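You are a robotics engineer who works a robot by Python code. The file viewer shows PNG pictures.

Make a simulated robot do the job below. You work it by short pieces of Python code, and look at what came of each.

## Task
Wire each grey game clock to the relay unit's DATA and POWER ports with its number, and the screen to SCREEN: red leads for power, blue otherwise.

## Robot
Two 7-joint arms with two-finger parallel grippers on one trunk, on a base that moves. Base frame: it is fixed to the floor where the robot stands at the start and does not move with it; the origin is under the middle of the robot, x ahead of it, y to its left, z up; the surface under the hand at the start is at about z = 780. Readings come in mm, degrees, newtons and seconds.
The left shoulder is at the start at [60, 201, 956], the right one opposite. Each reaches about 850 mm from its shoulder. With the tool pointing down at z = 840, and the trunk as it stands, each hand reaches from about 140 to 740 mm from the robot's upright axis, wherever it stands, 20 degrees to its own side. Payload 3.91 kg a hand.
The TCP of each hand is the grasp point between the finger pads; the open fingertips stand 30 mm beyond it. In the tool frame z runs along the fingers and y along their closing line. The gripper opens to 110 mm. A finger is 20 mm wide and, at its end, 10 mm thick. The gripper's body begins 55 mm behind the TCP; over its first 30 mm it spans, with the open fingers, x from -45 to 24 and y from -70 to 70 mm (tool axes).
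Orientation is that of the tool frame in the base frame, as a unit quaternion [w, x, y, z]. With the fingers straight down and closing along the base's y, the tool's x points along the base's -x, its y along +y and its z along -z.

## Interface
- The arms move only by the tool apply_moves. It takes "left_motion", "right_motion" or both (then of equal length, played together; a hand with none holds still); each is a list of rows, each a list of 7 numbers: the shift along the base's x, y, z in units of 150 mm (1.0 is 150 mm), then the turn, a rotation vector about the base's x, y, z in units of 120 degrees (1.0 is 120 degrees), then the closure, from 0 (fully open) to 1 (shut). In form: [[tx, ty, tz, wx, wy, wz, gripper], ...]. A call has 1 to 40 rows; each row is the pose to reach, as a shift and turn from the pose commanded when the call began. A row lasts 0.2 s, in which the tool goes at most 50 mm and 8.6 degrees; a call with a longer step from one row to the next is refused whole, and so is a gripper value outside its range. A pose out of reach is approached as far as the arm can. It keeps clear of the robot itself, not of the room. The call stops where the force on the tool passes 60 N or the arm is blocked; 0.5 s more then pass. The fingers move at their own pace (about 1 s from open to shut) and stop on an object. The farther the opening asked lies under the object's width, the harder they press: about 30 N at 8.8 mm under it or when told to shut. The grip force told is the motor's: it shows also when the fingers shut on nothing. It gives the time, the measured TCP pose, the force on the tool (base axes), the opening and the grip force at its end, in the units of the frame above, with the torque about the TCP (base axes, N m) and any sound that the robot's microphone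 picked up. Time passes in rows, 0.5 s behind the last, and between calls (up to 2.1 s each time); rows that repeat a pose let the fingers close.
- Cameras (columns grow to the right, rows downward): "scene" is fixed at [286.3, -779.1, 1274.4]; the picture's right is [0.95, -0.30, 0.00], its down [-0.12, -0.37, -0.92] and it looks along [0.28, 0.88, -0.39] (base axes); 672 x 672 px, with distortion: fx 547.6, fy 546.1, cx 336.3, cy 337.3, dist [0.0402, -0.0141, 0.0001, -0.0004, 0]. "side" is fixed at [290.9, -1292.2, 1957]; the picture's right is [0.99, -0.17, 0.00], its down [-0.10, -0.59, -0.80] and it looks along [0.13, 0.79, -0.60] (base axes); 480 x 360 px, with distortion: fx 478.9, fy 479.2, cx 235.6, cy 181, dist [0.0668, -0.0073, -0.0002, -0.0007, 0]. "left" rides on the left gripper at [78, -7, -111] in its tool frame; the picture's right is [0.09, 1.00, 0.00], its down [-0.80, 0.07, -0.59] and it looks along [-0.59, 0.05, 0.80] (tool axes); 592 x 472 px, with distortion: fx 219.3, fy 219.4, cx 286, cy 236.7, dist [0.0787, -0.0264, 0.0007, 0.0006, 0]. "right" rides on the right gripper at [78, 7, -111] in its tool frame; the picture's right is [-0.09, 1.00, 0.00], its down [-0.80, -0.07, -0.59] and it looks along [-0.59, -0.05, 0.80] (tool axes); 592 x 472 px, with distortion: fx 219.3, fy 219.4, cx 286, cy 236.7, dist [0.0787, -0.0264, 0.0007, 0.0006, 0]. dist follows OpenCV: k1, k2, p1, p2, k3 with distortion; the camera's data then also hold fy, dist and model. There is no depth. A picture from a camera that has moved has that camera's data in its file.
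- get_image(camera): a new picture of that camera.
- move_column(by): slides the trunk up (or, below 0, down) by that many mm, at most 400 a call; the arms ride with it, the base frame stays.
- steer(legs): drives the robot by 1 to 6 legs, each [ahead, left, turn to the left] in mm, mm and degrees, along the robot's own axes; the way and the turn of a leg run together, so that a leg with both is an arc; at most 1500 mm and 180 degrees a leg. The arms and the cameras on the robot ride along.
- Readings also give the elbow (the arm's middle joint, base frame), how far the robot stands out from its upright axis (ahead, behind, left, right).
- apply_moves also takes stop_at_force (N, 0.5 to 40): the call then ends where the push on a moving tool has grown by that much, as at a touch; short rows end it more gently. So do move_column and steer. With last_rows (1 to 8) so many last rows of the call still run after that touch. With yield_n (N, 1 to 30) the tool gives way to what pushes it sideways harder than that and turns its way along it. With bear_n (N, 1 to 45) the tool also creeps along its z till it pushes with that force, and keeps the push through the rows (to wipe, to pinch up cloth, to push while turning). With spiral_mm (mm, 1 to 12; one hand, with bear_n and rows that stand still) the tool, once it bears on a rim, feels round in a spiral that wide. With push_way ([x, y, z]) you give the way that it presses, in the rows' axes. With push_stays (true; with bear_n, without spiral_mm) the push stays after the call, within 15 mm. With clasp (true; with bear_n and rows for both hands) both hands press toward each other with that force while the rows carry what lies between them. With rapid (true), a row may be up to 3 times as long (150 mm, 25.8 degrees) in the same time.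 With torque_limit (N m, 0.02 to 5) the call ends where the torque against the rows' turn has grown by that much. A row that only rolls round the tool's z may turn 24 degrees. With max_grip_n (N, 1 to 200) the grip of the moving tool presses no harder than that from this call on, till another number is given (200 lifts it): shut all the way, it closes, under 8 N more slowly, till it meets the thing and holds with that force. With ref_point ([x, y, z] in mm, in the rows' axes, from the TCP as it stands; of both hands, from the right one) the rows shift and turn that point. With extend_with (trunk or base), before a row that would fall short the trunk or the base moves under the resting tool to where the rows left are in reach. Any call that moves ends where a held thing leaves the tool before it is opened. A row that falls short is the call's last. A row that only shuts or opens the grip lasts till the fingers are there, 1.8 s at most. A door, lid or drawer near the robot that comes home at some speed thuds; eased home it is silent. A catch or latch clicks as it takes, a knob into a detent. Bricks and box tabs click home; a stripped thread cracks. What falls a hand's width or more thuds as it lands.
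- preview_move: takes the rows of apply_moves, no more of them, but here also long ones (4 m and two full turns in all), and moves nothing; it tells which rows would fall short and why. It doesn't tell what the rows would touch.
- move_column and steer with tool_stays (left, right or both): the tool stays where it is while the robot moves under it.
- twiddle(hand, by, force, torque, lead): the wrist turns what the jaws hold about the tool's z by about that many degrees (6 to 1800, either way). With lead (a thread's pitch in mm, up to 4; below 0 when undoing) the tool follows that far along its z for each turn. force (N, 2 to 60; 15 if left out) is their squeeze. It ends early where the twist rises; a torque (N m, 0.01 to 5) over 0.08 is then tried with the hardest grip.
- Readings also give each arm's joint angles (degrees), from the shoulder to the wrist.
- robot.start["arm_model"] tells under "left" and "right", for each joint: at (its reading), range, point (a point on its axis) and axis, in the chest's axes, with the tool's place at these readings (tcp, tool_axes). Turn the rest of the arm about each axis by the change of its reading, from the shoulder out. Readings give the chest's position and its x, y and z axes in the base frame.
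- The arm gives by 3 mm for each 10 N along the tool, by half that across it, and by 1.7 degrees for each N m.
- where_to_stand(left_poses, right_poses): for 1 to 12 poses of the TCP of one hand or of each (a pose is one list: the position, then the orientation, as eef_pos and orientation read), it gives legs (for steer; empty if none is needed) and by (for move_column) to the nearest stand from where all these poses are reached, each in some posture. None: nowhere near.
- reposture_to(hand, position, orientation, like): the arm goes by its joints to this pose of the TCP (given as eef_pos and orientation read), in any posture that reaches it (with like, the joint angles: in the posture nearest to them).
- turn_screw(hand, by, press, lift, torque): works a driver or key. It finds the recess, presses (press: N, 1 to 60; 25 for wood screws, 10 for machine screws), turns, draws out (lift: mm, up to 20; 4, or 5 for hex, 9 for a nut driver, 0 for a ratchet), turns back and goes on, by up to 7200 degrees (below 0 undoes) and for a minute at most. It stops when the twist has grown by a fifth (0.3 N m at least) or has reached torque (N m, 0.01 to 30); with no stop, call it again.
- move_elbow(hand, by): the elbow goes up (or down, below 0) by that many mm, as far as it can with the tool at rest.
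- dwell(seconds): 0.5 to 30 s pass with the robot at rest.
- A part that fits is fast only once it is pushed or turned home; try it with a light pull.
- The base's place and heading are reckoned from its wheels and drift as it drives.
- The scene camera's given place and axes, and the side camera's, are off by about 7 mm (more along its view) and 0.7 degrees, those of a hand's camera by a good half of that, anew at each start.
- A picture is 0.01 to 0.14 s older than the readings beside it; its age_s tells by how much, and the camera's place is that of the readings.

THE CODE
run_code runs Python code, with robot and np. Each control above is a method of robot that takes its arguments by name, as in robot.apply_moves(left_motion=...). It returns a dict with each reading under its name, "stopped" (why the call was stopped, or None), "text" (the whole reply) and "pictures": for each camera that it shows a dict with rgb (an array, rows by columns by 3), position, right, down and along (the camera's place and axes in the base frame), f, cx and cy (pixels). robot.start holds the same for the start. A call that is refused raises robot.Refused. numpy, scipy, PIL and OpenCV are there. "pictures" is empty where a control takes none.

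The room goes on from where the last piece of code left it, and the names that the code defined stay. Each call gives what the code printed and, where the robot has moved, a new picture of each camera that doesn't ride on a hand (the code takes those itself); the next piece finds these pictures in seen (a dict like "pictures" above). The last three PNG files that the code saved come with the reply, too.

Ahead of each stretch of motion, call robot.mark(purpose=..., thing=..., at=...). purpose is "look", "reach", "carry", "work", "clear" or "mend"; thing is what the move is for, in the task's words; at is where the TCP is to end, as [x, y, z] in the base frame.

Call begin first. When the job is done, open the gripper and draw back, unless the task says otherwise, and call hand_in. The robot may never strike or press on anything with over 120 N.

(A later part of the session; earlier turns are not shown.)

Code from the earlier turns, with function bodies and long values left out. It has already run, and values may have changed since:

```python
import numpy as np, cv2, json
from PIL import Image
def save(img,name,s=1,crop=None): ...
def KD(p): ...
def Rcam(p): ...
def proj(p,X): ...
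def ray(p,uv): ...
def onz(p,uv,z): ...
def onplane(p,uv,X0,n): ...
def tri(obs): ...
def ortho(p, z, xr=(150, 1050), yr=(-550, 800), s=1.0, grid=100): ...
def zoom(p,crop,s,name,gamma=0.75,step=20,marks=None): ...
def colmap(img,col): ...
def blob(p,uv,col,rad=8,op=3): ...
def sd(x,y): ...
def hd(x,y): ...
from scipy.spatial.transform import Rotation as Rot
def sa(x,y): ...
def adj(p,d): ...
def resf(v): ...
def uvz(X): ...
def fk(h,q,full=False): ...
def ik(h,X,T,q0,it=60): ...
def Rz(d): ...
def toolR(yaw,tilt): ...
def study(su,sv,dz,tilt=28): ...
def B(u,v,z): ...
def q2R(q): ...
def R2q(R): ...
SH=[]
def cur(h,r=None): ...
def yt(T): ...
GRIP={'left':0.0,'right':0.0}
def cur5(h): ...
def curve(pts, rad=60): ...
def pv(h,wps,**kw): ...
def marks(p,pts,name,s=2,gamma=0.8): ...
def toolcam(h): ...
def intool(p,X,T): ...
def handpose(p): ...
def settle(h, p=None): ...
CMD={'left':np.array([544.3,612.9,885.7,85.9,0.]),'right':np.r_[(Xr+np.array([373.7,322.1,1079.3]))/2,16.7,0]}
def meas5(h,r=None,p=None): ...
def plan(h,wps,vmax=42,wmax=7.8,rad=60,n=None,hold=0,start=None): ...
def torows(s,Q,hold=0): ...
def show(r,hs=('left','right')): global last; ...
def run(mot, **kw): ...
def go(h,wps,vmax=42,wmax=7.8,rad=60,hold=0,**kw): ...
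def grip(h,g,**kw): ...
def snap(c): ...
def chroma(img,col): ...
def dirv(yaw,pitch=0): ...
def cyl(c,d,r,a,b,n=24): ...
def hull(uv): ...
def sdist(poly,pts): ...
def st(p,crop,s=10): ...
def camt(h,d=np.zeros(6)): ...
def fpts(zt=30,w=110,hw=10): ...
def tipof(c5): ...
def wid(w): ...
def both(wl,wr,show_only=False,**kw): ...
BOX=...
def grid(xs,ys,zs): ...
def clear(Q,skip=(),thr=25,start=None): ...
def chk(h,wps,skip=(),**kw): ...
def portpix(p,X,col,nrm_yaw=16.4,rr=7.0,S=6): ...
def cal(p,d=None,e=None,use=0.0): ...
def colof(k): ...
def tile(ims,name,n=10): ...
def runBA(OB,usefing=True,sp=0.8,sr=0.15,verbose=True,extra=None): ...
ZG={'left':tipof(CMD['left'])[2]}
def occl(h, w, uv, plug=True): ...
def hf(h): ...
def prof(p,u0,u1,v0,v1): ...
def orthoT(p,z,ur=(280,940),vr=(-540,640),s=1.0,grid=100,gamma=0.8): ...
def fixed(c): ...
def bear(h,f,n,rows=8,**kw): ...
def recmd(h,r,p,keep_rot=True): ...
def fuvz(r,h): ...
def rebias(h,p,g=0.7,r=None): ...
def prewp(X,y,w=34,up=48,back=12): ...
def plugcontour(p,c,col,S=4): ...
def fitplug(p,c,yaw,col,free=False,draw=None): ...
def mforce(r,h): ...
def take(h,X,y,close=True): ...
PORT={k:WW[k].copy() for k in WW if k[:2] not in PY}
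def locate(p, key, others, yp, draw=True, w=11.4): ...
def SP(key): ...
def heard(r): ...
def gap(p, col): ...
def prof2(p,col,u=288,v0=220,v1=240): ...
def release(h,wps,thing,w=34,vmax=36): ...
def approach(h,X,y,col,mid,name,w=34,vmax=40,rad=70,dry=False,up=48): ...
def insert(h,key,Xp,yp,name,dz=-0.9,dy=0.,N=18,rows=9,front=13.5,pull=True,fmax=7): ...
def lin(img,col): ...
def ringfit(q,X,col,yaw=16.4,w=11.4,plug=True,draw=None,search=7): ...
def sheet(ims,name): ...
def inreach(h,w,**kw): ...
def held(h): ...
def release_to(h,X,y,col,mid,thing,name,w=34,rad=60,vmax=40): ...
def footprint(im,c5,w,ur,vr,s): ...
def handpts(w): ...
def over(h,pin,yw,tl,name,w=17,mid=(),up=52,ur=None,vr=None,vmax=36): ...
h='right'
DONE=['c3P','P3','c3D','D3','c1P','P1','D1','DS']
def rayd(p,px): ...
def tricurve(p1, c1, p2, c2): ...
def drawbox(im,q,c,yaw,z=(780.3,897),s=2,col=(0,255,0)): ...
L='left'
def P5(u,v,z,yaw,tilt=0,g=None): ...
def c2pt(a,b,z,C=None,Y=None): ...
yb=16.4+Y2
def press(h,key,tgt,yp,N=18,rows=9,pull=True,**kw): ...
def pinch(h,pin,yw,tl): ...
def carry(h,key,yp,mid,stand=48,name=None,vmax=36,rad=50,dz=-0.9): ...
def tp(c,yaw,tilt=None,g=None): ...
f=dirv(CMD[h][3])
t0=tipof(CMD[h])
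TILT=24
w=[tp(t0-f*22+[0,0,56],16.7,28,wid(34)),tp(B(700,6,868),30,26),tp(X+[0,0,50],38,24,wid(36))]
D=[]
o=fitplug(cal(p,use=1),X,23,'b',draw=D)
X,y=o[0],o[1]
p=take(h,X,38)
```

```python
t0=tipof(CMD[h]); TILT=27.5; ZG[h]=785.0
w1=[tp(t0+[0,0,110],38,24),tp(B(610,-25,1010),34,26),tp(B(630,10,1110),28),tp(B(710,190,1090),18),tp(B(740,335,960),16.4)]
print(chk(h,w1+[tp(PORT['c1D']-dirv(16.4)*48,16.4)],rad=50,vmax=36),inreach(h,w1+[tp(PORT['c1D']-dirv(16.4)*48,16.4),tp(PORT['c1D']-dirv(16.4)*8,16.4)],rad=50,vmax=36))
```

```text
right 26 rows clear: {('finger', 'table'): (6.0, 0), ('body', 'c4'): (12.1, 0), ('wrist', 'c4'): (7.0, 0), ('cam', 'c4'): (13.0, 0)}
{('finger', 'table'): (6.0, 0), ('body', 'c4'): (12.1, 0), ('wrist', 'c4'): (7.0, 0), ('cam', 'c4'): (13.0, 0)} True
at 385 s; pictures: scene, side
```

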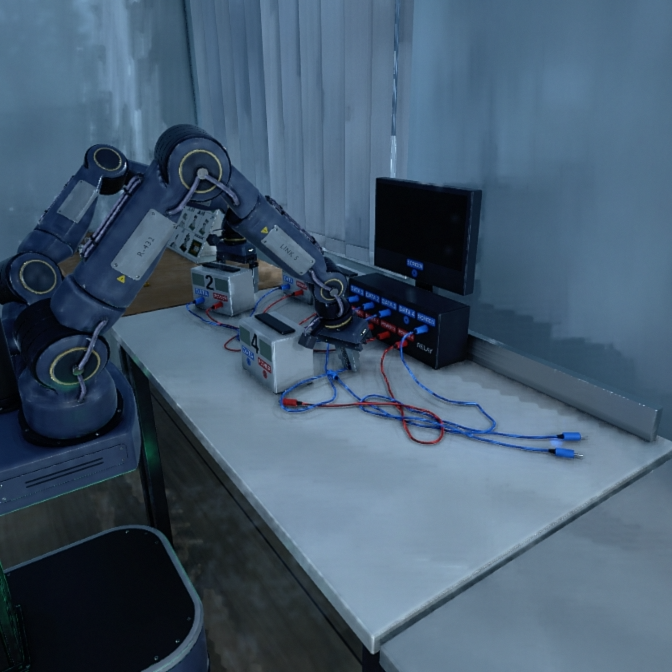

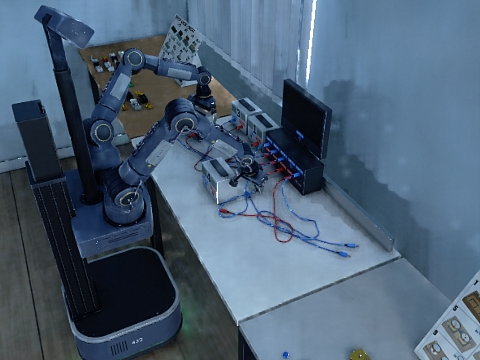

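```python
robot.mark(purpose='carry',thing='blue lead for clock 1',at=tp(PORT['c1D']-dirv(16.4)*14,16.4)[:3])
r=go(h,w1[:4],rad=50,vmax=34); p=snap(h)
Image.fromarray(cv2.resize(p['rgb'],None,fx=2,fy=2,interpolation=cv2.INTER_CUBIC)).save('a.png')
ps=fixed('scene'); Image.fromarray(st(ps,(240,220,470,460),4.5)).save('b.png')
```

```text
t 388.6 stop None | right uvz [ 695.5  190.  1117. ] yaw 18.4 tilt 27.6 dev [-0.7  0.1  0.4  0.4  0.1] F [0.0, -0.9, 0.4] T [-0.04, 0.01, 0.02] w 11.2 g 30.2 q [-39  41 -24  48 -12  74  18]
 pic 130 right dev [-0.2  0.3  0.2  0.3 -0.1]
at 389 s; pictures: scene, side, a.png, b.png
```

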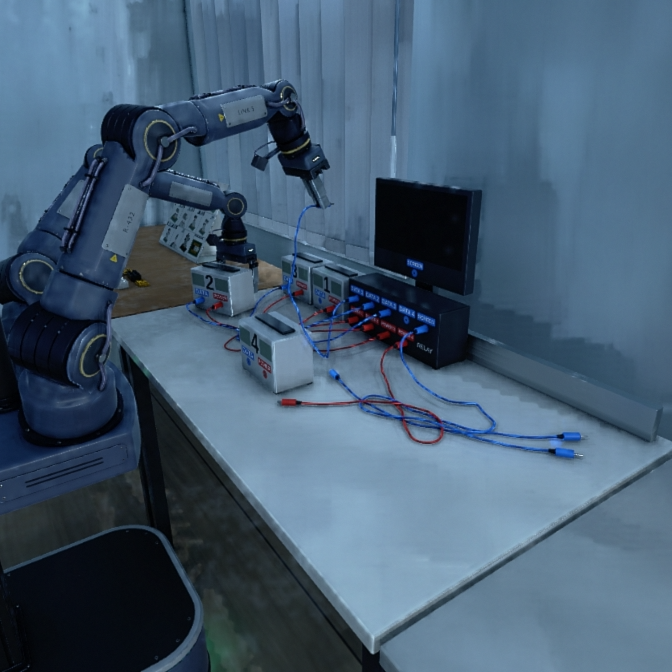

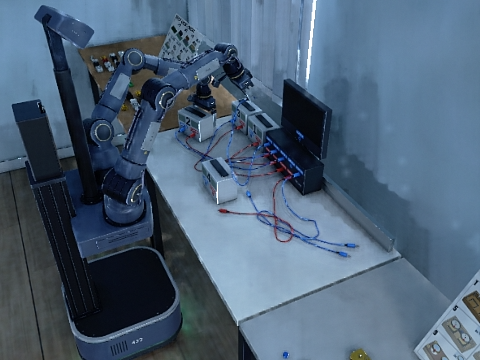

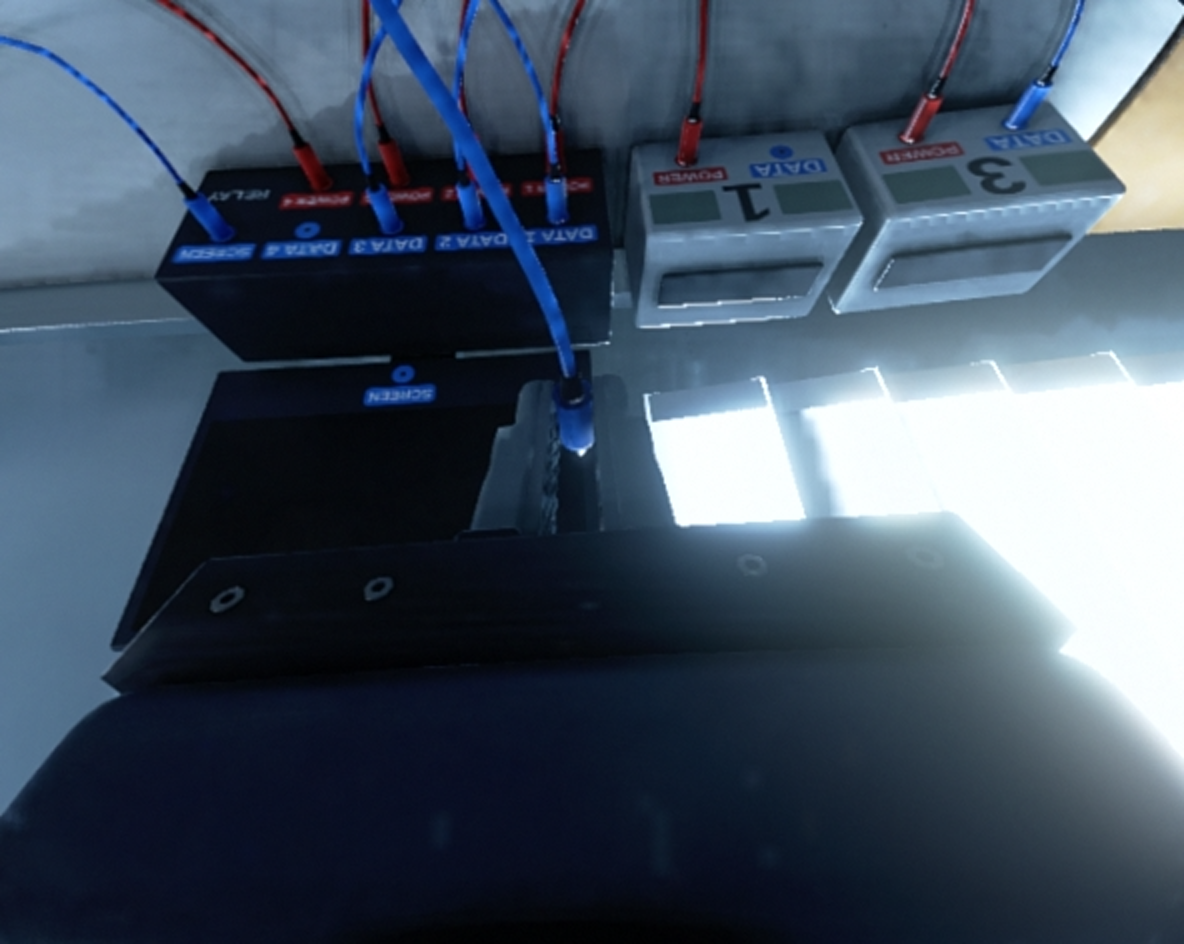

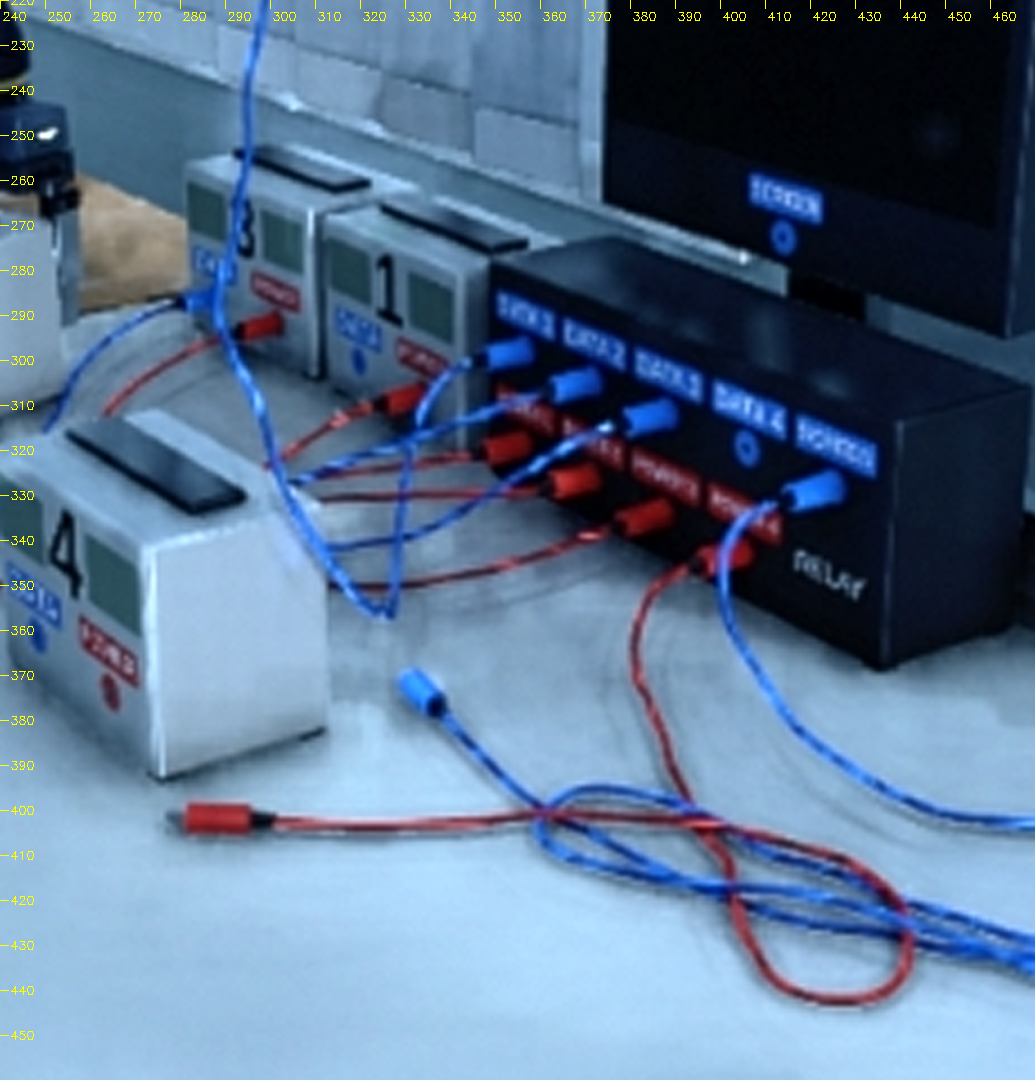

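```python
q=cal(p,use=1); print(uvz(onz(q,np.array([391,76.]),809.6)), uvz(onz(q,np.array([201.5,187.]),947.6)))
p=carry(h,'c1D',16.4,[tp(B(740,338,960),16.4)],name='blue lead for clock 1',vmax=34,rad=50,dz=-1.3)
Xp,yp=locate(p,'c1D',[],16.4)
Image.fromarray(cv2.resize(p['rgb'],None,fx=2,fy=2,interpolation=cv2.INTER_CUBIC)).save('b.png')
```

```text
[801.86 356.48 809.6 ] [860.18  54.17 947.6 ]
right 12 rows clear: {('finger', 'table'): (23.1, 11)}
t 391.9 stop None | right uvz [736.6 358.3 834.6] yaw 16.3 tilt 27.3 dev [-2.5 -0.4 -0.2 -0.1 -0.2] F [0.1, -0.5, -0.6] T [0.02, 0.0, 0.01] w 11.2 g 30.2 q [-41  75 -24  46 -12  49  39]
 pic 131 right dev [-3.1  1.6  0.2 -0.1 -0.2]
   c1D [289.69 235.75] 1.008 35 0.14
  port [802.12 356.69 809.5 ] yaw 16.4 +- [4.07 1.09 2.   3.  ] res [0. 0. 0. 0.] rel to tip [49.12 -1.31  1.3 ]
at 392 s; pictures: scene, side, a.png, b.png
```

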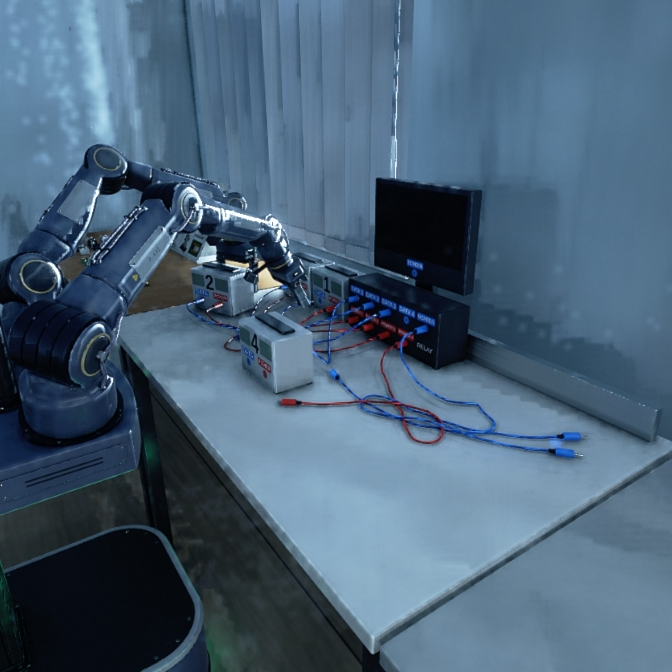

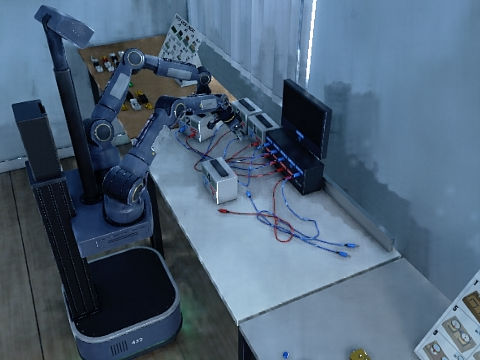

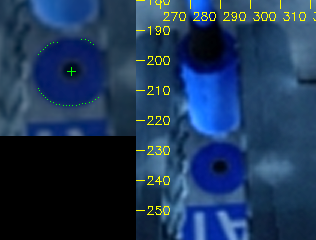

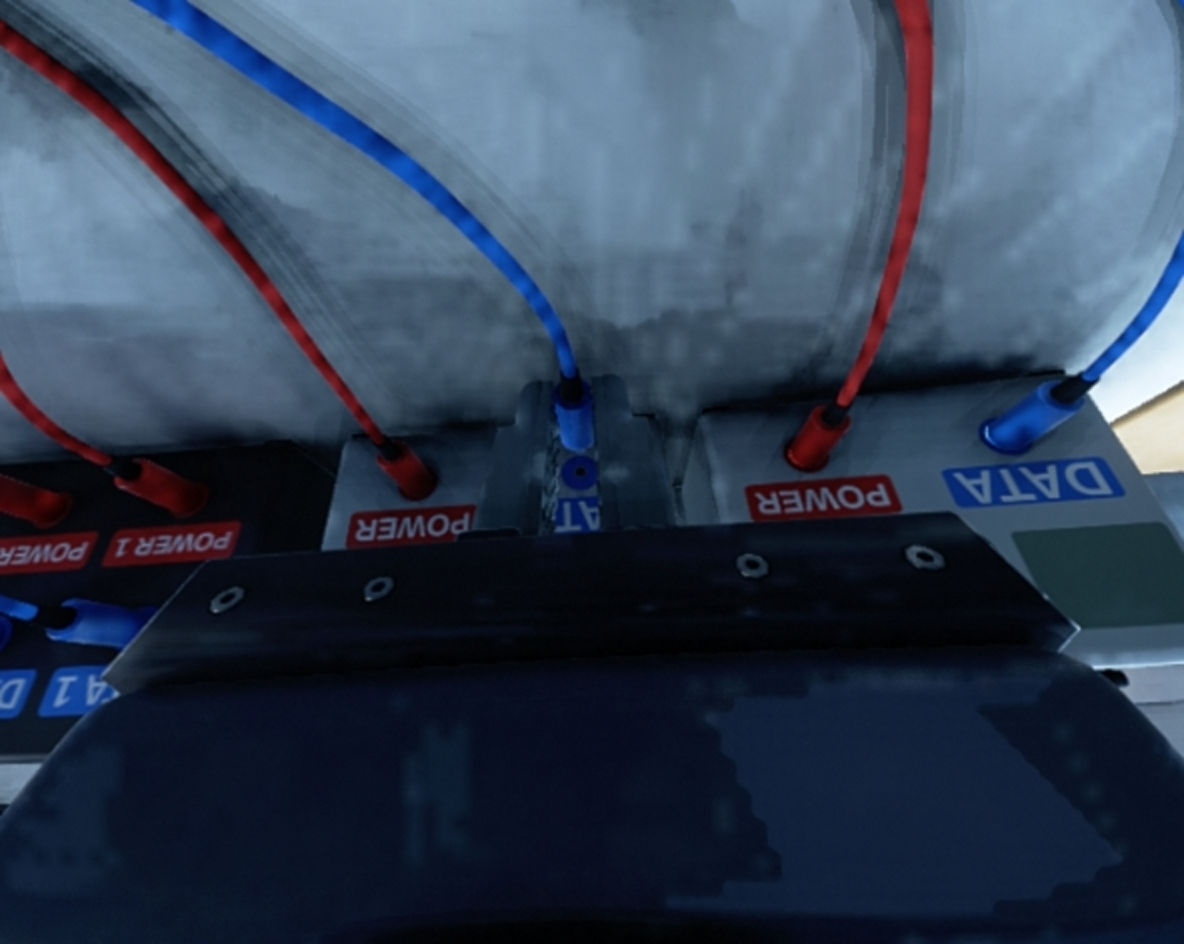

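```python
ok=insert(h,'c1D',Xp,16.4,'blue lead into clock 1 DATA',dz=-1.1,dy=0.4,front=14); print(ok)
pl=snap('left'); Image.fromarray(cv2.resize(pl['rgb'],None,fx=1.5,fy=1.5,interpolation=cv2.INTER_CUBIC)).save('a.png')
```

```text
t 394.0 stop None | right uvz [765.9 356.6 832.6] yaw 16.2 tilt 26.7 dev [-2.6 -1.3 -2.4 -0.2 -0.8] F [-5.3, -3.9, -0.7] T [-0.11, 0.14, -0.09] w 11.2 g 30.1 q [-36  80 -22  32 -11  56  36]
  lead-in force [-5.8 -2.1 -0.6]
t 396.1 stop None | right uvz [772.  357.8 833. ] yaw 15.6 tilt 26.1 dev [ 2.9  1.6 -2.  -0.8 -1.4] F [-16.0, -8.4, 1.1] T [-0.2, 0.37, -0.28] w 11.3 g 29.8 q [-35  83 -22  26 -10  60  35]
  # heard: snap
 pic 132 right dev [ 2.8 -0.2 -1.2 -0.5 -1.5]
  heard ['heard: snap'] F [-17.7  -3.5   1.1] tip to first port place -17.2
t 397.6 stop None | right uvz [769.9 357.4 833.4] yaw 16.2 tilt 27.5 dev [ 2.   0.9 -1.6 -0.2  0. ] F [3.3, -1.2, -3.3] T [-0.02, -0.01, -0.08] w 11.2 g 30.1 q [-36  81 -22  32 -11  56  36]
  pull [ 3.3 -1.9 -2.9] []
 pic 133 right dev [ 1.7  0.7 -1.1 -0.2 -0.1]
True
 pic 134 left dev [ 1.4  0.2  0.2  0.1 -0.1]
at 398 s; pictures: scene, side, b.png, a.png
```

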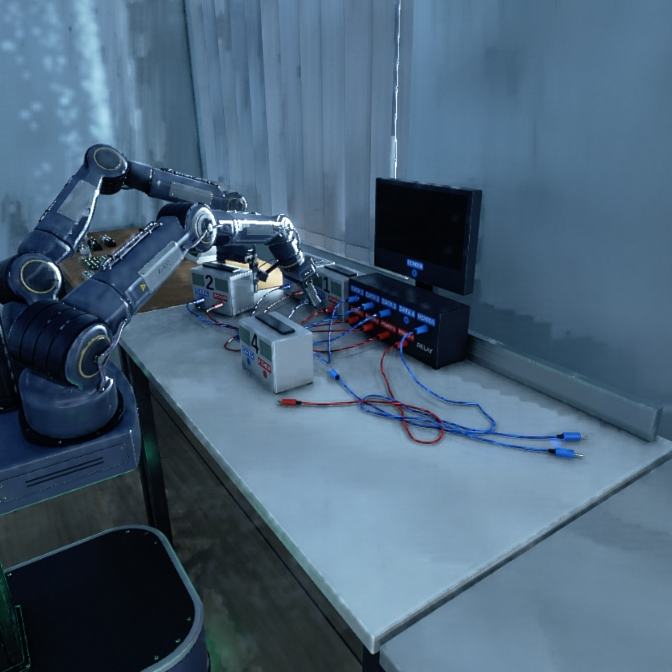

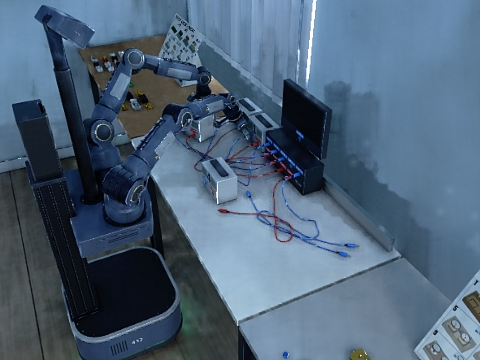

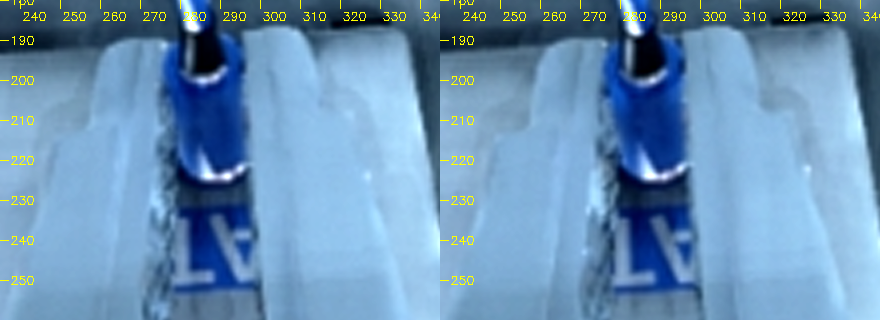

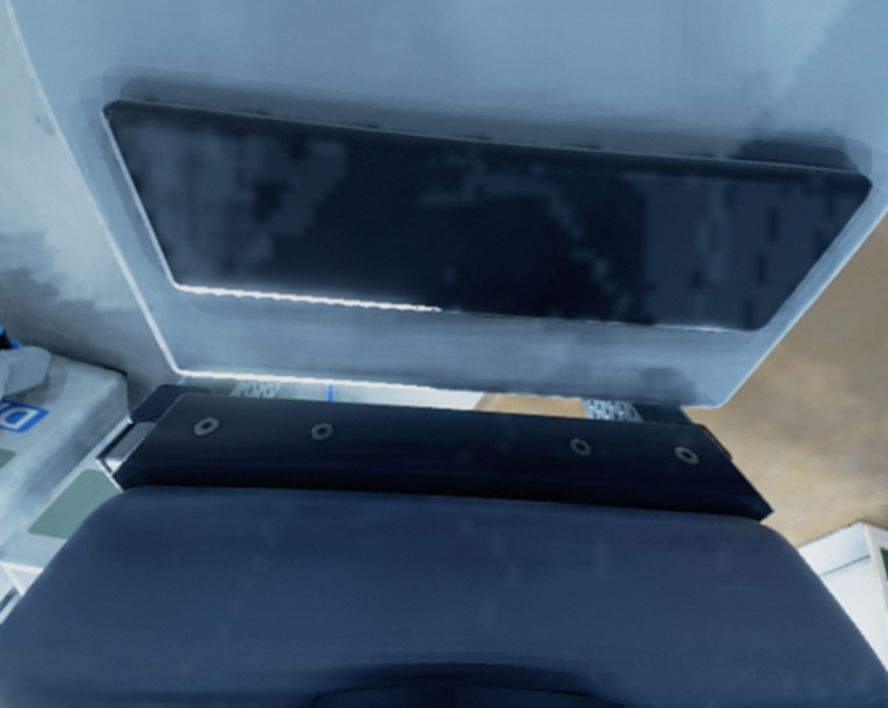

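```python
DONE.append('c1D'); TILT=28
def pose7(c5):
    q=Rot.from_matrix(toolR(c5[3],c5[4])).as_quat(); return [float(v) for v in list(c5[:3])+[q[3],q[0],q[1],q[2]]]
f0=dirv(16.4)
RP={'RB1':tp(B(478,-48,785),156),'c4Ppre':tp(PORT['c4P']-f0*48,16.4),'c4P':tp(PORT['c4P']-f0*8,16.4),'BA2':tp(B(755,-425,785),-24),'c4Dpre':tp(PORT['c4D']-f0*48,16.4),'c4D':tp(PORT['c4D']-f0*8,16.4),
    'BA1':tp(B(803,-405,785),-14),'D4':tp(PORT['D4']-f0*8,16.4),'BD2':tp(B(607,0,785),110),'S':tp(PORT['S']-f0*8,16.4)}
LP=[P5(571,73,852,16.4)]
r=robot.where_to_stand(right_poses=[pose7(v) for v in RP.values()],left_poses=[pose7(v) for v in LP]); print(r['text'][:700])
r=robot.where_to_stand(right_poses=[pose7(RP[k]) for k in('RB1','c4Ppre','c4P','BA2','c4Dpre','c4D')],left_poses=[pose7(v) for v in LP]); print(r['text'][:700])
print(last['robot x, y, heading'],last['stands out'],last['chest position'],last['trunk travel left (down, up)'])
# own kinematics: joint angles needed for candidate stands
def qat(h,c5,su,sv,dz=0,q0=None):
    ch=np.array(last['chest position']); A=np.array(last['chest axes']); A=A.T if abs(A[0]@f0)>0.9 and abs(A[0][1]-f0[1])<0.05 else A
    rp=np.array(last['robot x, y, heading']); o=ch+B(su,sv,0)-np.r_[rp[:2],0]+[0,0,dz]
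    X=A.T@(np.array(c5[:3])-o); T=A.T@toolR(c5[3],c5[4]); best=None
    for s0 in ([0,30,-20,90,-10,40,0],[-40,40,-20,120,-10,10,40],[20,40,0,80,0,60,-120],[-60,20,-30,130,-20,10,60]):
        q,e,a=ik(h,X,T,s0 if h=='right' else np.array(s0)*[-1,1,-1,1,1,1,1],100)
        if best is None or e+a<best[1]+best[2]-0.5: best=(q,e,a)
    return best
for su,sv,dz in[(75,60,0),(75,90,60),(85,60,80)]:
    print(su,sv,dz)
    for k,v in RP.items():
        q,e,a=qat('right',v,su,sv,dz); print('  ',k,q.round(),round(e,1),round(a,1))
```

```text
legs: [[75.0, -225.0, 0.0], [0.0, 0.0, 30.0]]
by: -100.0
legs: [[150.0, -300.0, 0.0]]
by: -200.0
[-1.2, 253.4, 16.8] [718.0, 287.0, 434.0, 297.0] [6.3, 254.3, 957.9] [-402.0, 188.0]
75 60 0
   RB1 [  16.   43.   28.   99.  -18.   64. -115.] 0.2 0.0
   c4Ppre [-85.  39. -44. 134. -36.  14.  80.] 0.0 0.0
   c4P [-78.  40. -43. 129. -32.  13.  70.] 0.0 0.0
   BA2 [  6.  55. -30.  58.  -5.  37.  23.] 0.0 0.0
   c4Dpre [-86.  45. -36. 123. -28.  21.  80.] 0.0 0.0
   c4D [-80.  46. -36. 119. -26.  21.  73.] 0.0 0.0
   BA1 [ 10.  60. -24.  44.  -4.  43.  13.] 0.0 0.0
   D4 [-27.  57. -19.  60. -15.  44.  23.] 0.0 0.0
   BD2 [ 10.  48.  23.  86. -12.  49. -79.] 0.0 0.0
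   S [-25.  73. -23.  14.  -5.  72.  18.] 8.7 1.1
75 90 60
   RB1 [  21.   49.   26.  100.  -24.   59. -119.] 0.2 0.0
   c4Ppre [-81.  54. -47. 139. -16.  -7.  62.] 0.0 0.0
   c4P [-73.  53. -46. 133. -17.  -5.  57.] 0.0 0.0
   BA2 [ 12.  61. -29.  53.  -3.  33.  20.] 0.0 0.0
   c4Dpre [-86.  57. -41. 129. -14.   4.  70.] 0.0 0.0
   c4D [-79.  57. -40. 124. -15.   5.  64.] 0.0 0.0
   BA1 [ 15.  67. -23.  39.  -2.  40.  10.] 0.0 0.0
   D4 [-23.  59. -20.  65. -14.  35.  21.] 0.0 0.0
   BD2 [ 16.  54.  23.  87. -15.  44. -83.] 0.0 0.0
   S [-22.  71. -16.  26. -12.  62.  18.] 0.0 0.0
85 60 80
   RB1 [  19.   52.   26.  101.  -26.   54. -114.] 0.0 0.0
   c4Ppre [-84.  59. -42. 136.  -9.  -7.  63.] 0.0 0.0
   c4P [-76.  59. -42. 131. -11.  -5.  58.] 0.0 0.0
   BA2 [  8.  61. -31.  61.  -3.  27.  23.] 0.0 0.0
   c4Dpre [-89.  62. -38. 125.  -8.   5.  70.] 0.0 0.0
   c4D [-81.  63. -38. 121. -10.   5.  66.] 0.0 0.0
   BA1 [ 12.  66. -24.  48.  -3.  33.  13.] 0.0 0.0
   D4 [-26.  62. -21.  66. -15.  32.  26.] 0.0 0.0
   BD2 [ 14.  57.  23.  89. -18.  39. -79.] 0.1 0.0
   S [-24.  72. -17.  29. -13.  59.  22.] 0.0 0.0
at 398 s; pictures: scene, side
```

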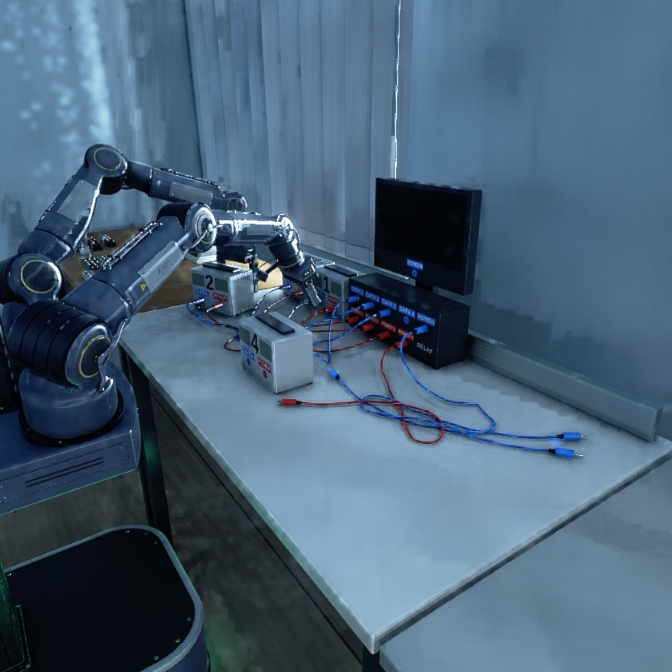

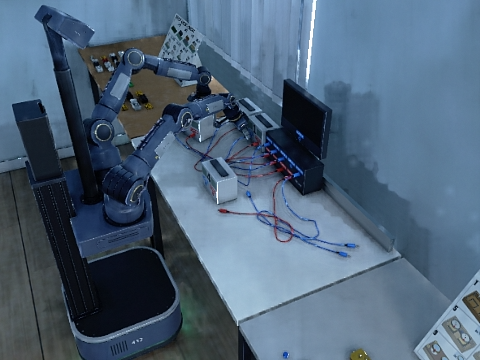

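```python
import time
rp=uvz(np.r_[last['robot x, y, heading'][:2],0]); print(rp)
def feas(keys,su,sv,dz,left=True):
    d=B(su,sv,dz)-B(rp[0],rp[1],0)
    sh=lambda c:[*(np.array(c[:3])-d),c[3],c[4]]
    kw=dict(right_poses=[pose7(sh(RP[k])) for k in keys])
    if left: kw['left_poses']=[pose7(sh(v)) for v in LP]
    r=robot.where_to_stand(**kw); return r['text'].replace('\n',' ')
t=time.time()
for su,sv,dz in[(75,60,0),(75,20,0),(75,60,-60),(40,60,0),(40,20,0),(10,60,0)]:
    print(su,sv,dz,feas(['c4Ppre','c4P','c4Dpre','c4D'],su,sv,dz),'|',feas(['RB1','BA2'],su,sv,dz,False),round(time.time()-t))
```

```text
[ 70.39 243.43   0.  ]
75 60 0 legs: [[0.0, -75.0, 0.0]] by: 100.0 | legs: [[75.0, 0.0, 0.0]] by: -100.0 1
75 20 0 legs: [[0.0, -75.0, 0.0]] by: 100.0 | legs: [[75.0, 0.0, 0.0]] by: 100.0 2
75 60 -60 legs: [[0.0, 0.0, -15.0]] by: 100.0 | legs: [[75.0, 0.0, 0.0]] by: 100.0 3
40 60 0 legs: [[0.0, -150.0, 0.0]] by: 0.0 | legs: [[75.0, -75.0, 0.0]] by: 100.0 3
40 20 0 legs: [[0.0, -150.0, 0.0]] by: 0.0 | legs: [[75.0, 0.0, 0.0]] by: 100.0 4
10 60 0 legs: [[0.0, -75.0, 0.0], [0.0, 0.0, -15.0]] by: -100.0 | legs: [[150.0, 0.0, 0.0]] by: -100.0 5
at 398 s; pictures: scene, side
```

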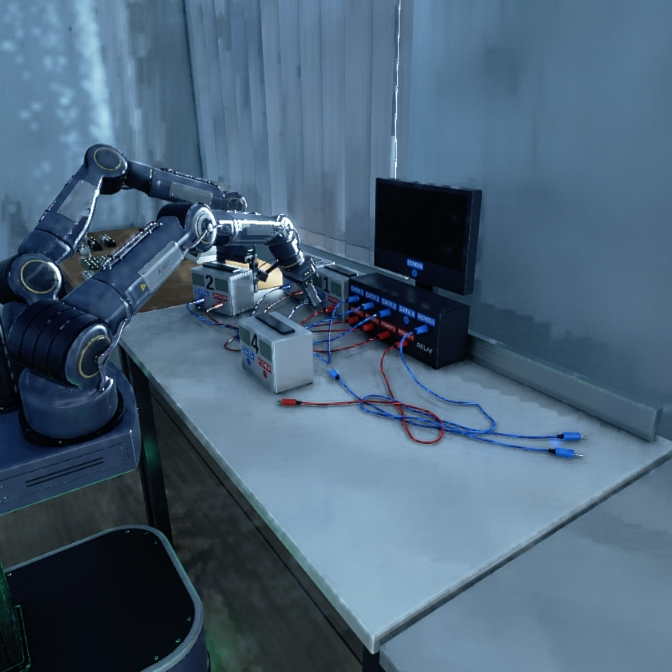

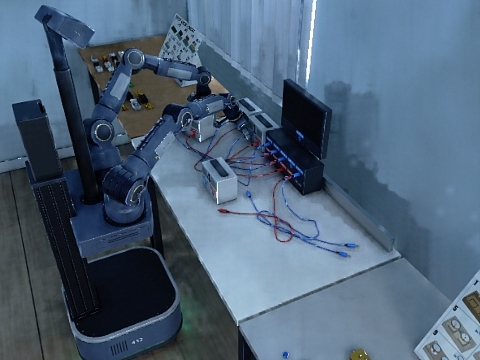

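```python
def prev(keys,su,sv,dz):
    d=B(su,sv,dz)-B(rp[0],rp[1],0); s=np.r_[CMD[h],GRIP[h]]
    Q=[np.r_[np.array(CMD[h])+[-60,-100,130,0,0],1]]
    for k in keys:
        c=RP[k]; c=np.r_[np.array(c[:3])-d,c[3],c[4],1]
        if k in('c4P','c4D'): Q+=[c]
        else: Q+=[c+[0,0,90,0,0,0],c]
    return robot.preview_move(right_motion=torows(s,np.array(Q)))['text'][:330].replace('\n',' ')
for su,sv,dz in[(70,60,0),(70,20,0),(70,-20,0),(40,40,0),(70,60,-50),(70,60,60)]:
    print(su,sv,dz,'|',prev(['c4Ppre','c4P','c4Dpre','c4D'],su,sv,dz))
```

```text
70 60 0 | every row is in reach
70 20 0 | every row is in reach
70 -20 0 | every row is in reach
40 40 0 | every row is in reach
70 60 -50 | every row is in reach
70 60 60 | every row is in reach
at 398 s; pictures: scene, side
```

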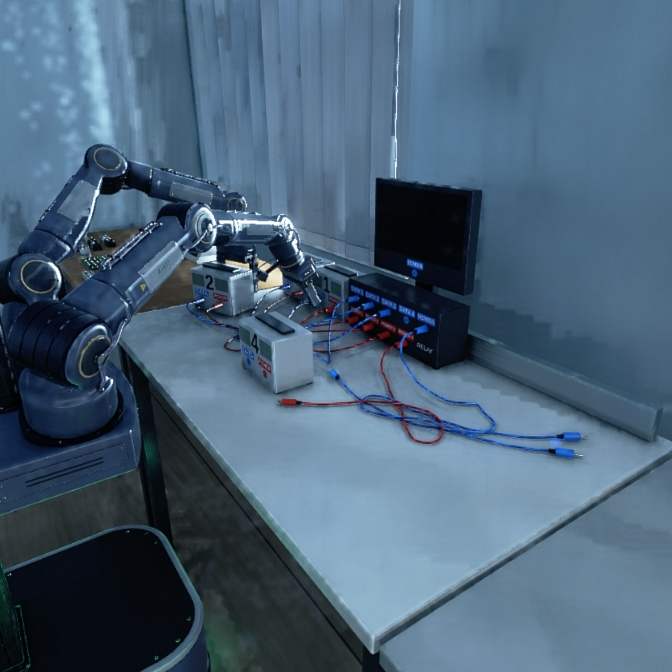

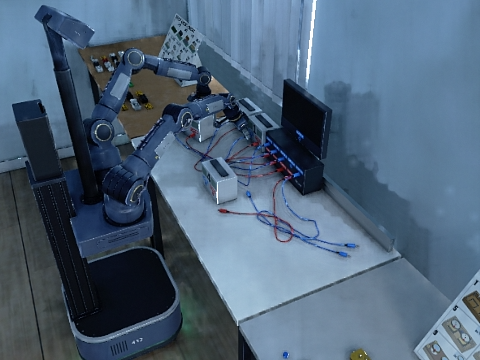

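```python
for su,sv,dz in[(100,80,0),(130,80,0),(160,80,0),(70,110,0),(70,140,0),(70,180,0),(75,95,40),(75,95,80)]:
    print(su,sv,dz,'|',prev(['c4Ppre','c4P','c4Dpre','c4D'],su,sv,dz))
for su,sv,dz in[(75,90,0),(75,90,40),(85,90,0),(75,110,0)]:
    print(su,sv,dz,'| S',prev(['S'],su,sv,dz)[:150],'| BA1',prev(['BA1','BA2'],su,sv,dz)[:100],'| RB1',prev(['BD2','RB1'],su,sv,dz)[:100])
```

```text
100 80 0 | every row is in reach
130 80 0 | every row is in reach
160 80 0 | every row is in reach
70 110 0 | every row is in reach
70 140 0 | every row is in reach
70 180 0 | every row is in reach
75 95 40 | every row is in reach
75 95 80 | every row is in reach
75 90 0 | S right hand would fall short: row 2, 3 (row 2: joint 4 at its end (1 is at the shoulder); short by 42.0 mm and 0.0 degrees; another posture of the arm  | BA1 every row is in reach | RB1 every row is in reach
75 90 40 | S right hand would fall short: row 2 (row 2: joint 4 at its end (1 is at the shoulder); short by 23.0 mm and 0.0 degrees; another posture of the arm rea | BA1 every row is in reach | RB1 every row is in reach
85 90 0 | S right hand would fall short: row 2, 3 (row 2: joint 4 at its end (1 is at the shoulder); short by 32.0 mm and 0.0 degrees; another posture of the arm  | BA1 every row is in reach | RB1 every row is in reach
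75 110 0 | S right hand would fall short: row 2, 3 (row 2: joint 4 at its end (1 is at the shoulder); short by 38.0 mm and 0.0 degrees; another posture of the arm  | BA1 every row is in reach | RB1 every row is in reach
at 398 s; pictures: scene, side
```

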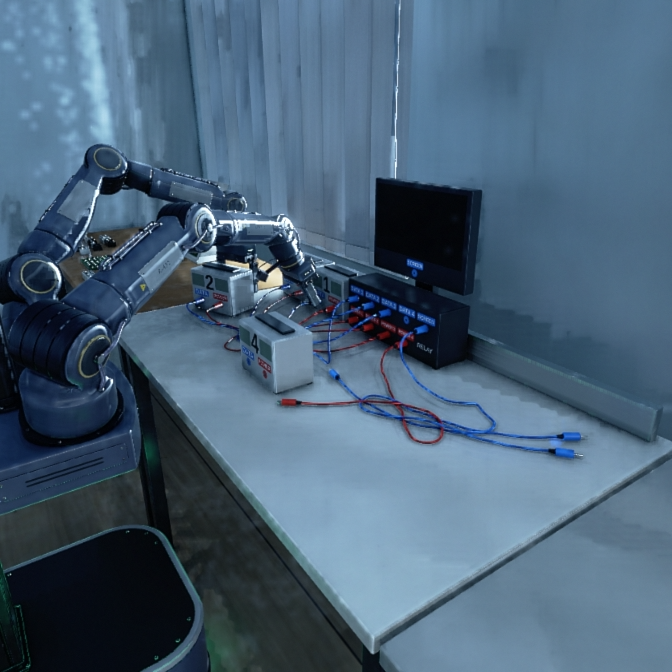

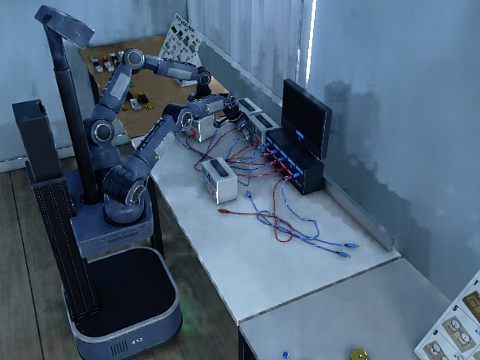

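```python
C2=np.array([596.5,533.]); Y2=20.; BOX['c2']=[C2[0],C2[1],45,74,780,906,Y2]
t0=tipof(CMD[h]); f=dirv(16.4)
wr=[tp(t0-f*24+[0,0,62],16.4,28,wid(32)),tp(B(690,270,965),30,24),tp(B(540,60,965),100,20,wid(34))]
wl=[list(c2pt(64,-3,872))+[yb,0,0.0],list(c2pt(64,-3,950))+[yb,0,0.0],list(c2pt(35,-1,964))+[yb+45,0,0.0],P5(*C2,955,106.4+Y2,0,0.0)]
print(chk(h,wr,rad=30,vmax=36),chk(L,wl,rad=30,vmax=36)); both(wl,wr,show_only=True,rad=30,vmax=36)
```

```text
right 17 rows clear: {('finger', 'c1'): (9.8, 0), ('body', 'c1'): (18.6, 0), ('body', 'c3'): (18.6, 0)}
left 16 rows clear: {('finger', 'c2'): (2.9, 0), ('body', 'c2'): (6.8, 0)}
{('finger', 'c1'): (9.8, 0), ('body', 'c1'): (18.6, 0), ('body', 'c3'): (18.6, 0)} {('finger', 'c2'): (2.9, 0), ('body', 'c2'): (6.8, 0)}
17 every row is in reach
at 398 s; pictures: scene, side
```

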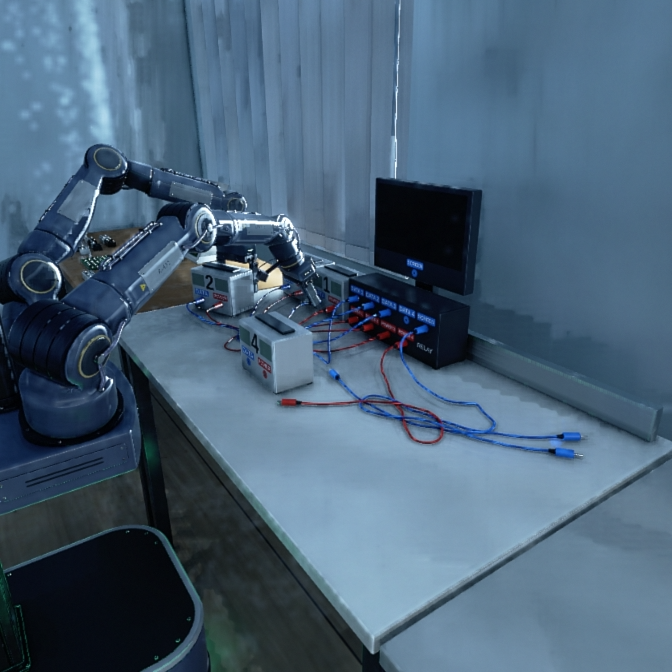

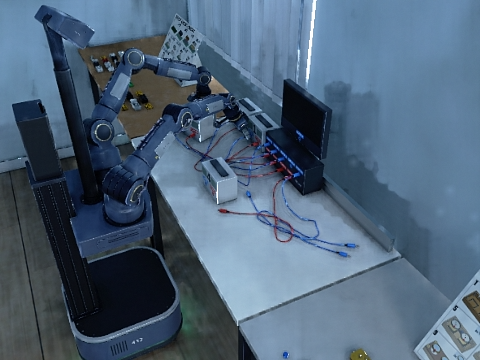

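```python
robot.mark(purpose='clear',thing='blue lead in clock 1 DATA',at=wr[-1][:3])
r=grip(h,wid(30)); p=snap(h); rebias(h,p,0.7); t0=tipof(CMD[h]); wr[0]=tp(t0-f*24+[0,0,62],16.4,28,wid(32))
robot.mark(purpose='reach',thing='clock 2',at=P5(*C2,886,126.4)[:3])
both(wl,wr,rad=30,vmax=36)
pl=snap(L); im=cv2.resize(pl['rgb'],None,fx=2,fy=2,interpolation=cv2.INTER_CUBIC); Image.fromarray(drawbox(im,cal(pl,use=1),C2,Y2,z=(780.3,892))).save('b.png')
Image.fromarray(orthoT(cal(pl,use=1),783,(440,820),(240,620),2.4,grid=20,gamma=0.7)).save('a.png')
```

```text
t 400.1 stop None | right uvz [768.8 356.  833.6] yaw 16.5 tilt 27.6 dev [ 1.3 -0.7 -1.4  0.1  0.1] F [0.4, -0.2, 0.6] T [0.03, 0.01, 0.01] w 30.1 g 0.0 q [-36  80 -22  32 -11  55  36]
 pic 135 right dev [ 1.  -1.2 -1.7 -0.1 -0. ]
t 404.7 stop None | left uvz [596.2 532.2 953. ] yaw 126.4 tilt 0.1 dev [-0.  -0.8 -2.   0.   0.1] F [-0.4, 0.7, -0.4] T [0.0, 0.03, 0.0] w 110.0 g 0.1 q [  7  29   9  76 -25  78 116]
t 404.7 stop None | right uvz [539.8  50.7 993.4] yaw 100.1 tilt 20.1 dev [0.6 1.1 0.2 0.1 0.1] F [1.0, 0.6, -0.3] T [0.01, 0.02, -0.05] w 33.4 g 0.1 q [ -2  16   2  90  -1  71 -80]
 pic 136 left dev [ 0.4  0.2 -0.4 -0.   0.2]
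at 405 s; pictures: scene, side, b.png, a.png
```

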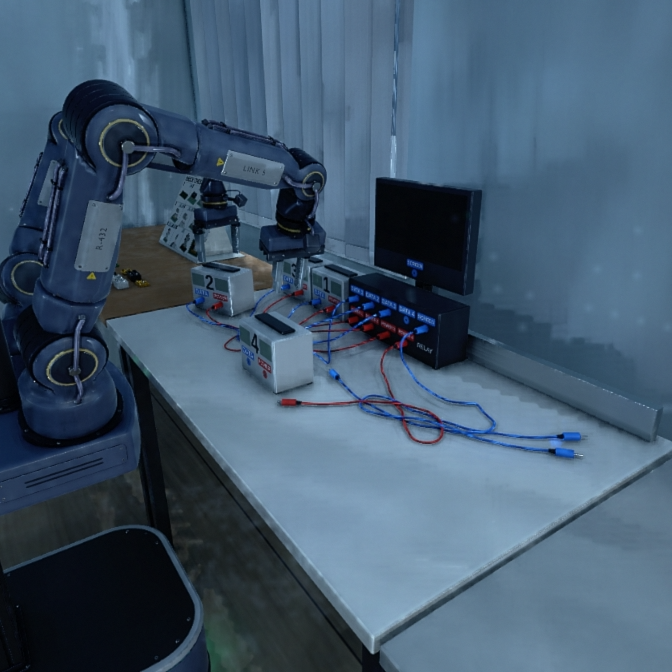

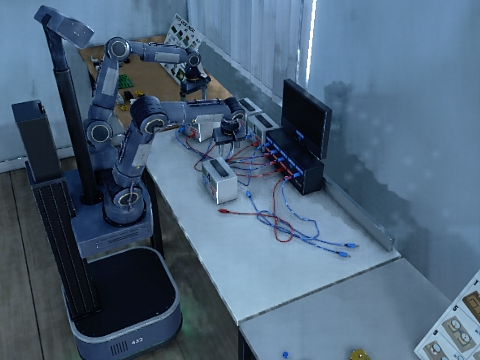

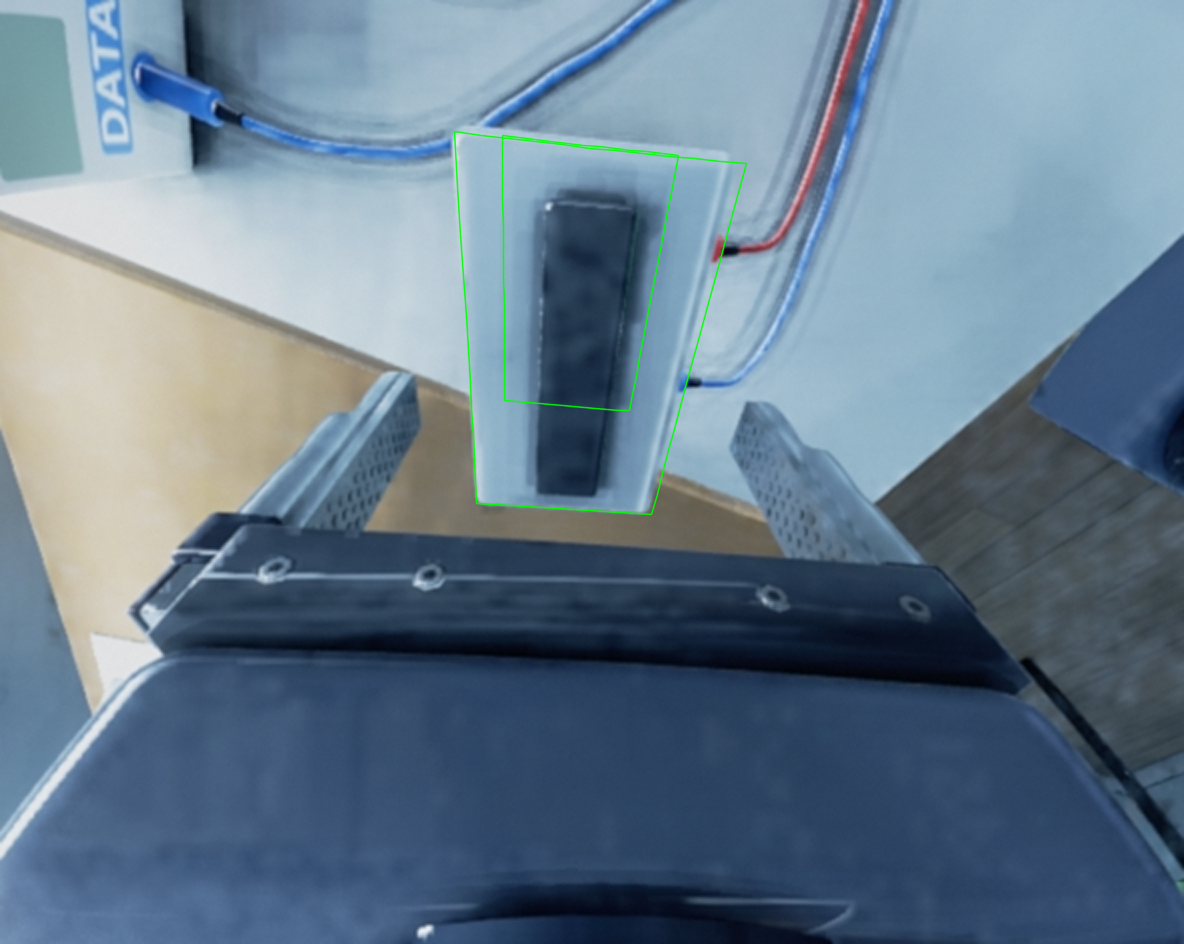

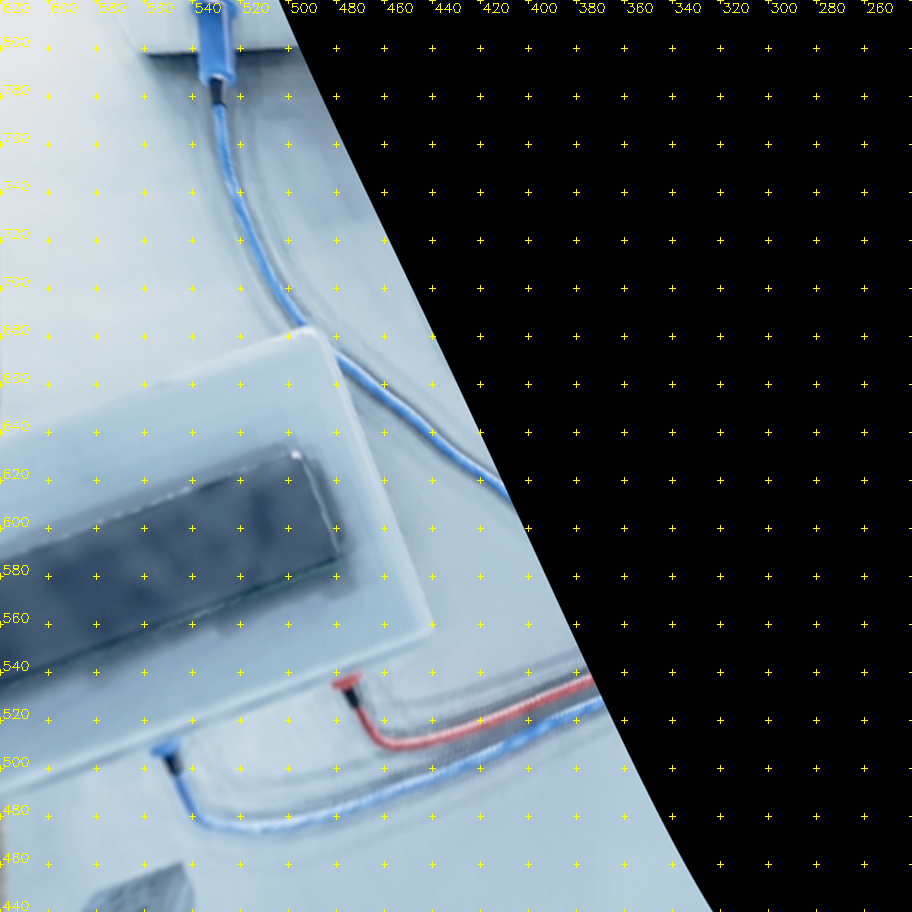

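```python
g=P5(*(C2+Rz(Y2)[:2,:2]@[1.5,-1]),886,126.4)
go(L,[g+[0.0]],vmax=30); r=grip(L,1.0)
C2n=np.array([671.,434.]); Y2n=-10.
w=[P5(622,478,886.3,112),P5(*C2n,886.3,106.4+Y2n)]
print(inreach(L,w,vmax=16,rad=30))
if 87<r['left_gripper_width']<91:
    robot.mark(purpose='carry',thing='clock 2, back to its place',at=w[-1][:3])
    r=go(L,w,vmax=16,rad=30,hold=3); print(mforce(r,L))
pl=snap(L); Image.fromarray(cv2.resize(pl['rgb'],None,fx=1.7,fy=1.7,interpolation=cv2.INTER_CUBIC)).save('b.png')
ps=fixed('scene'); Image.fromarray(st(ps,(190,240,370,370),6)).save('a.png')
```

```text
t 406.0 stop None | left uvz [599.  532.1 884.5] yaw 126.4 tilt 0.1 dev [ 0.9 -0.2 -1.5  0.   0.1] F [-0.3, 0.0, -0.3] T [-0.01, -0.01, -0.03] w 110.0 g 0.0 q [ 10  33   9  82 -27  67 118]
t 407.1 stop None | left uvz [598.2 532.3 885.1] yaw 126.3 tilt 0.0 dev [ 0.1 -0.2 -0.9 -0.1  0. ] F [-3.2, -1.5, -0.9] T [0.01, -0.02, 0.0] w 88.9 g 29.8 q [ 10  33   9  82 -27  67 118]
True
t 410.0 stop None | left uvz [669.8 434.4 885.2] yaw 96.3 tilt 0.0 dev [-1.3  0.  -1.1 -0.1  0. ] F [-1.2, 3.0, 0.1] T [-0.12, 0.18, -0.08] w 88.9 g 29.9 q [  1  47  14  64 -31  75  98]
[-3.04  2.19  0.28]
 pic 137 left dev [ 0.3 -0.6 -0.1 -0.   0.1]
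at 410 s; pictures: scene, side, b.png, a.png
```

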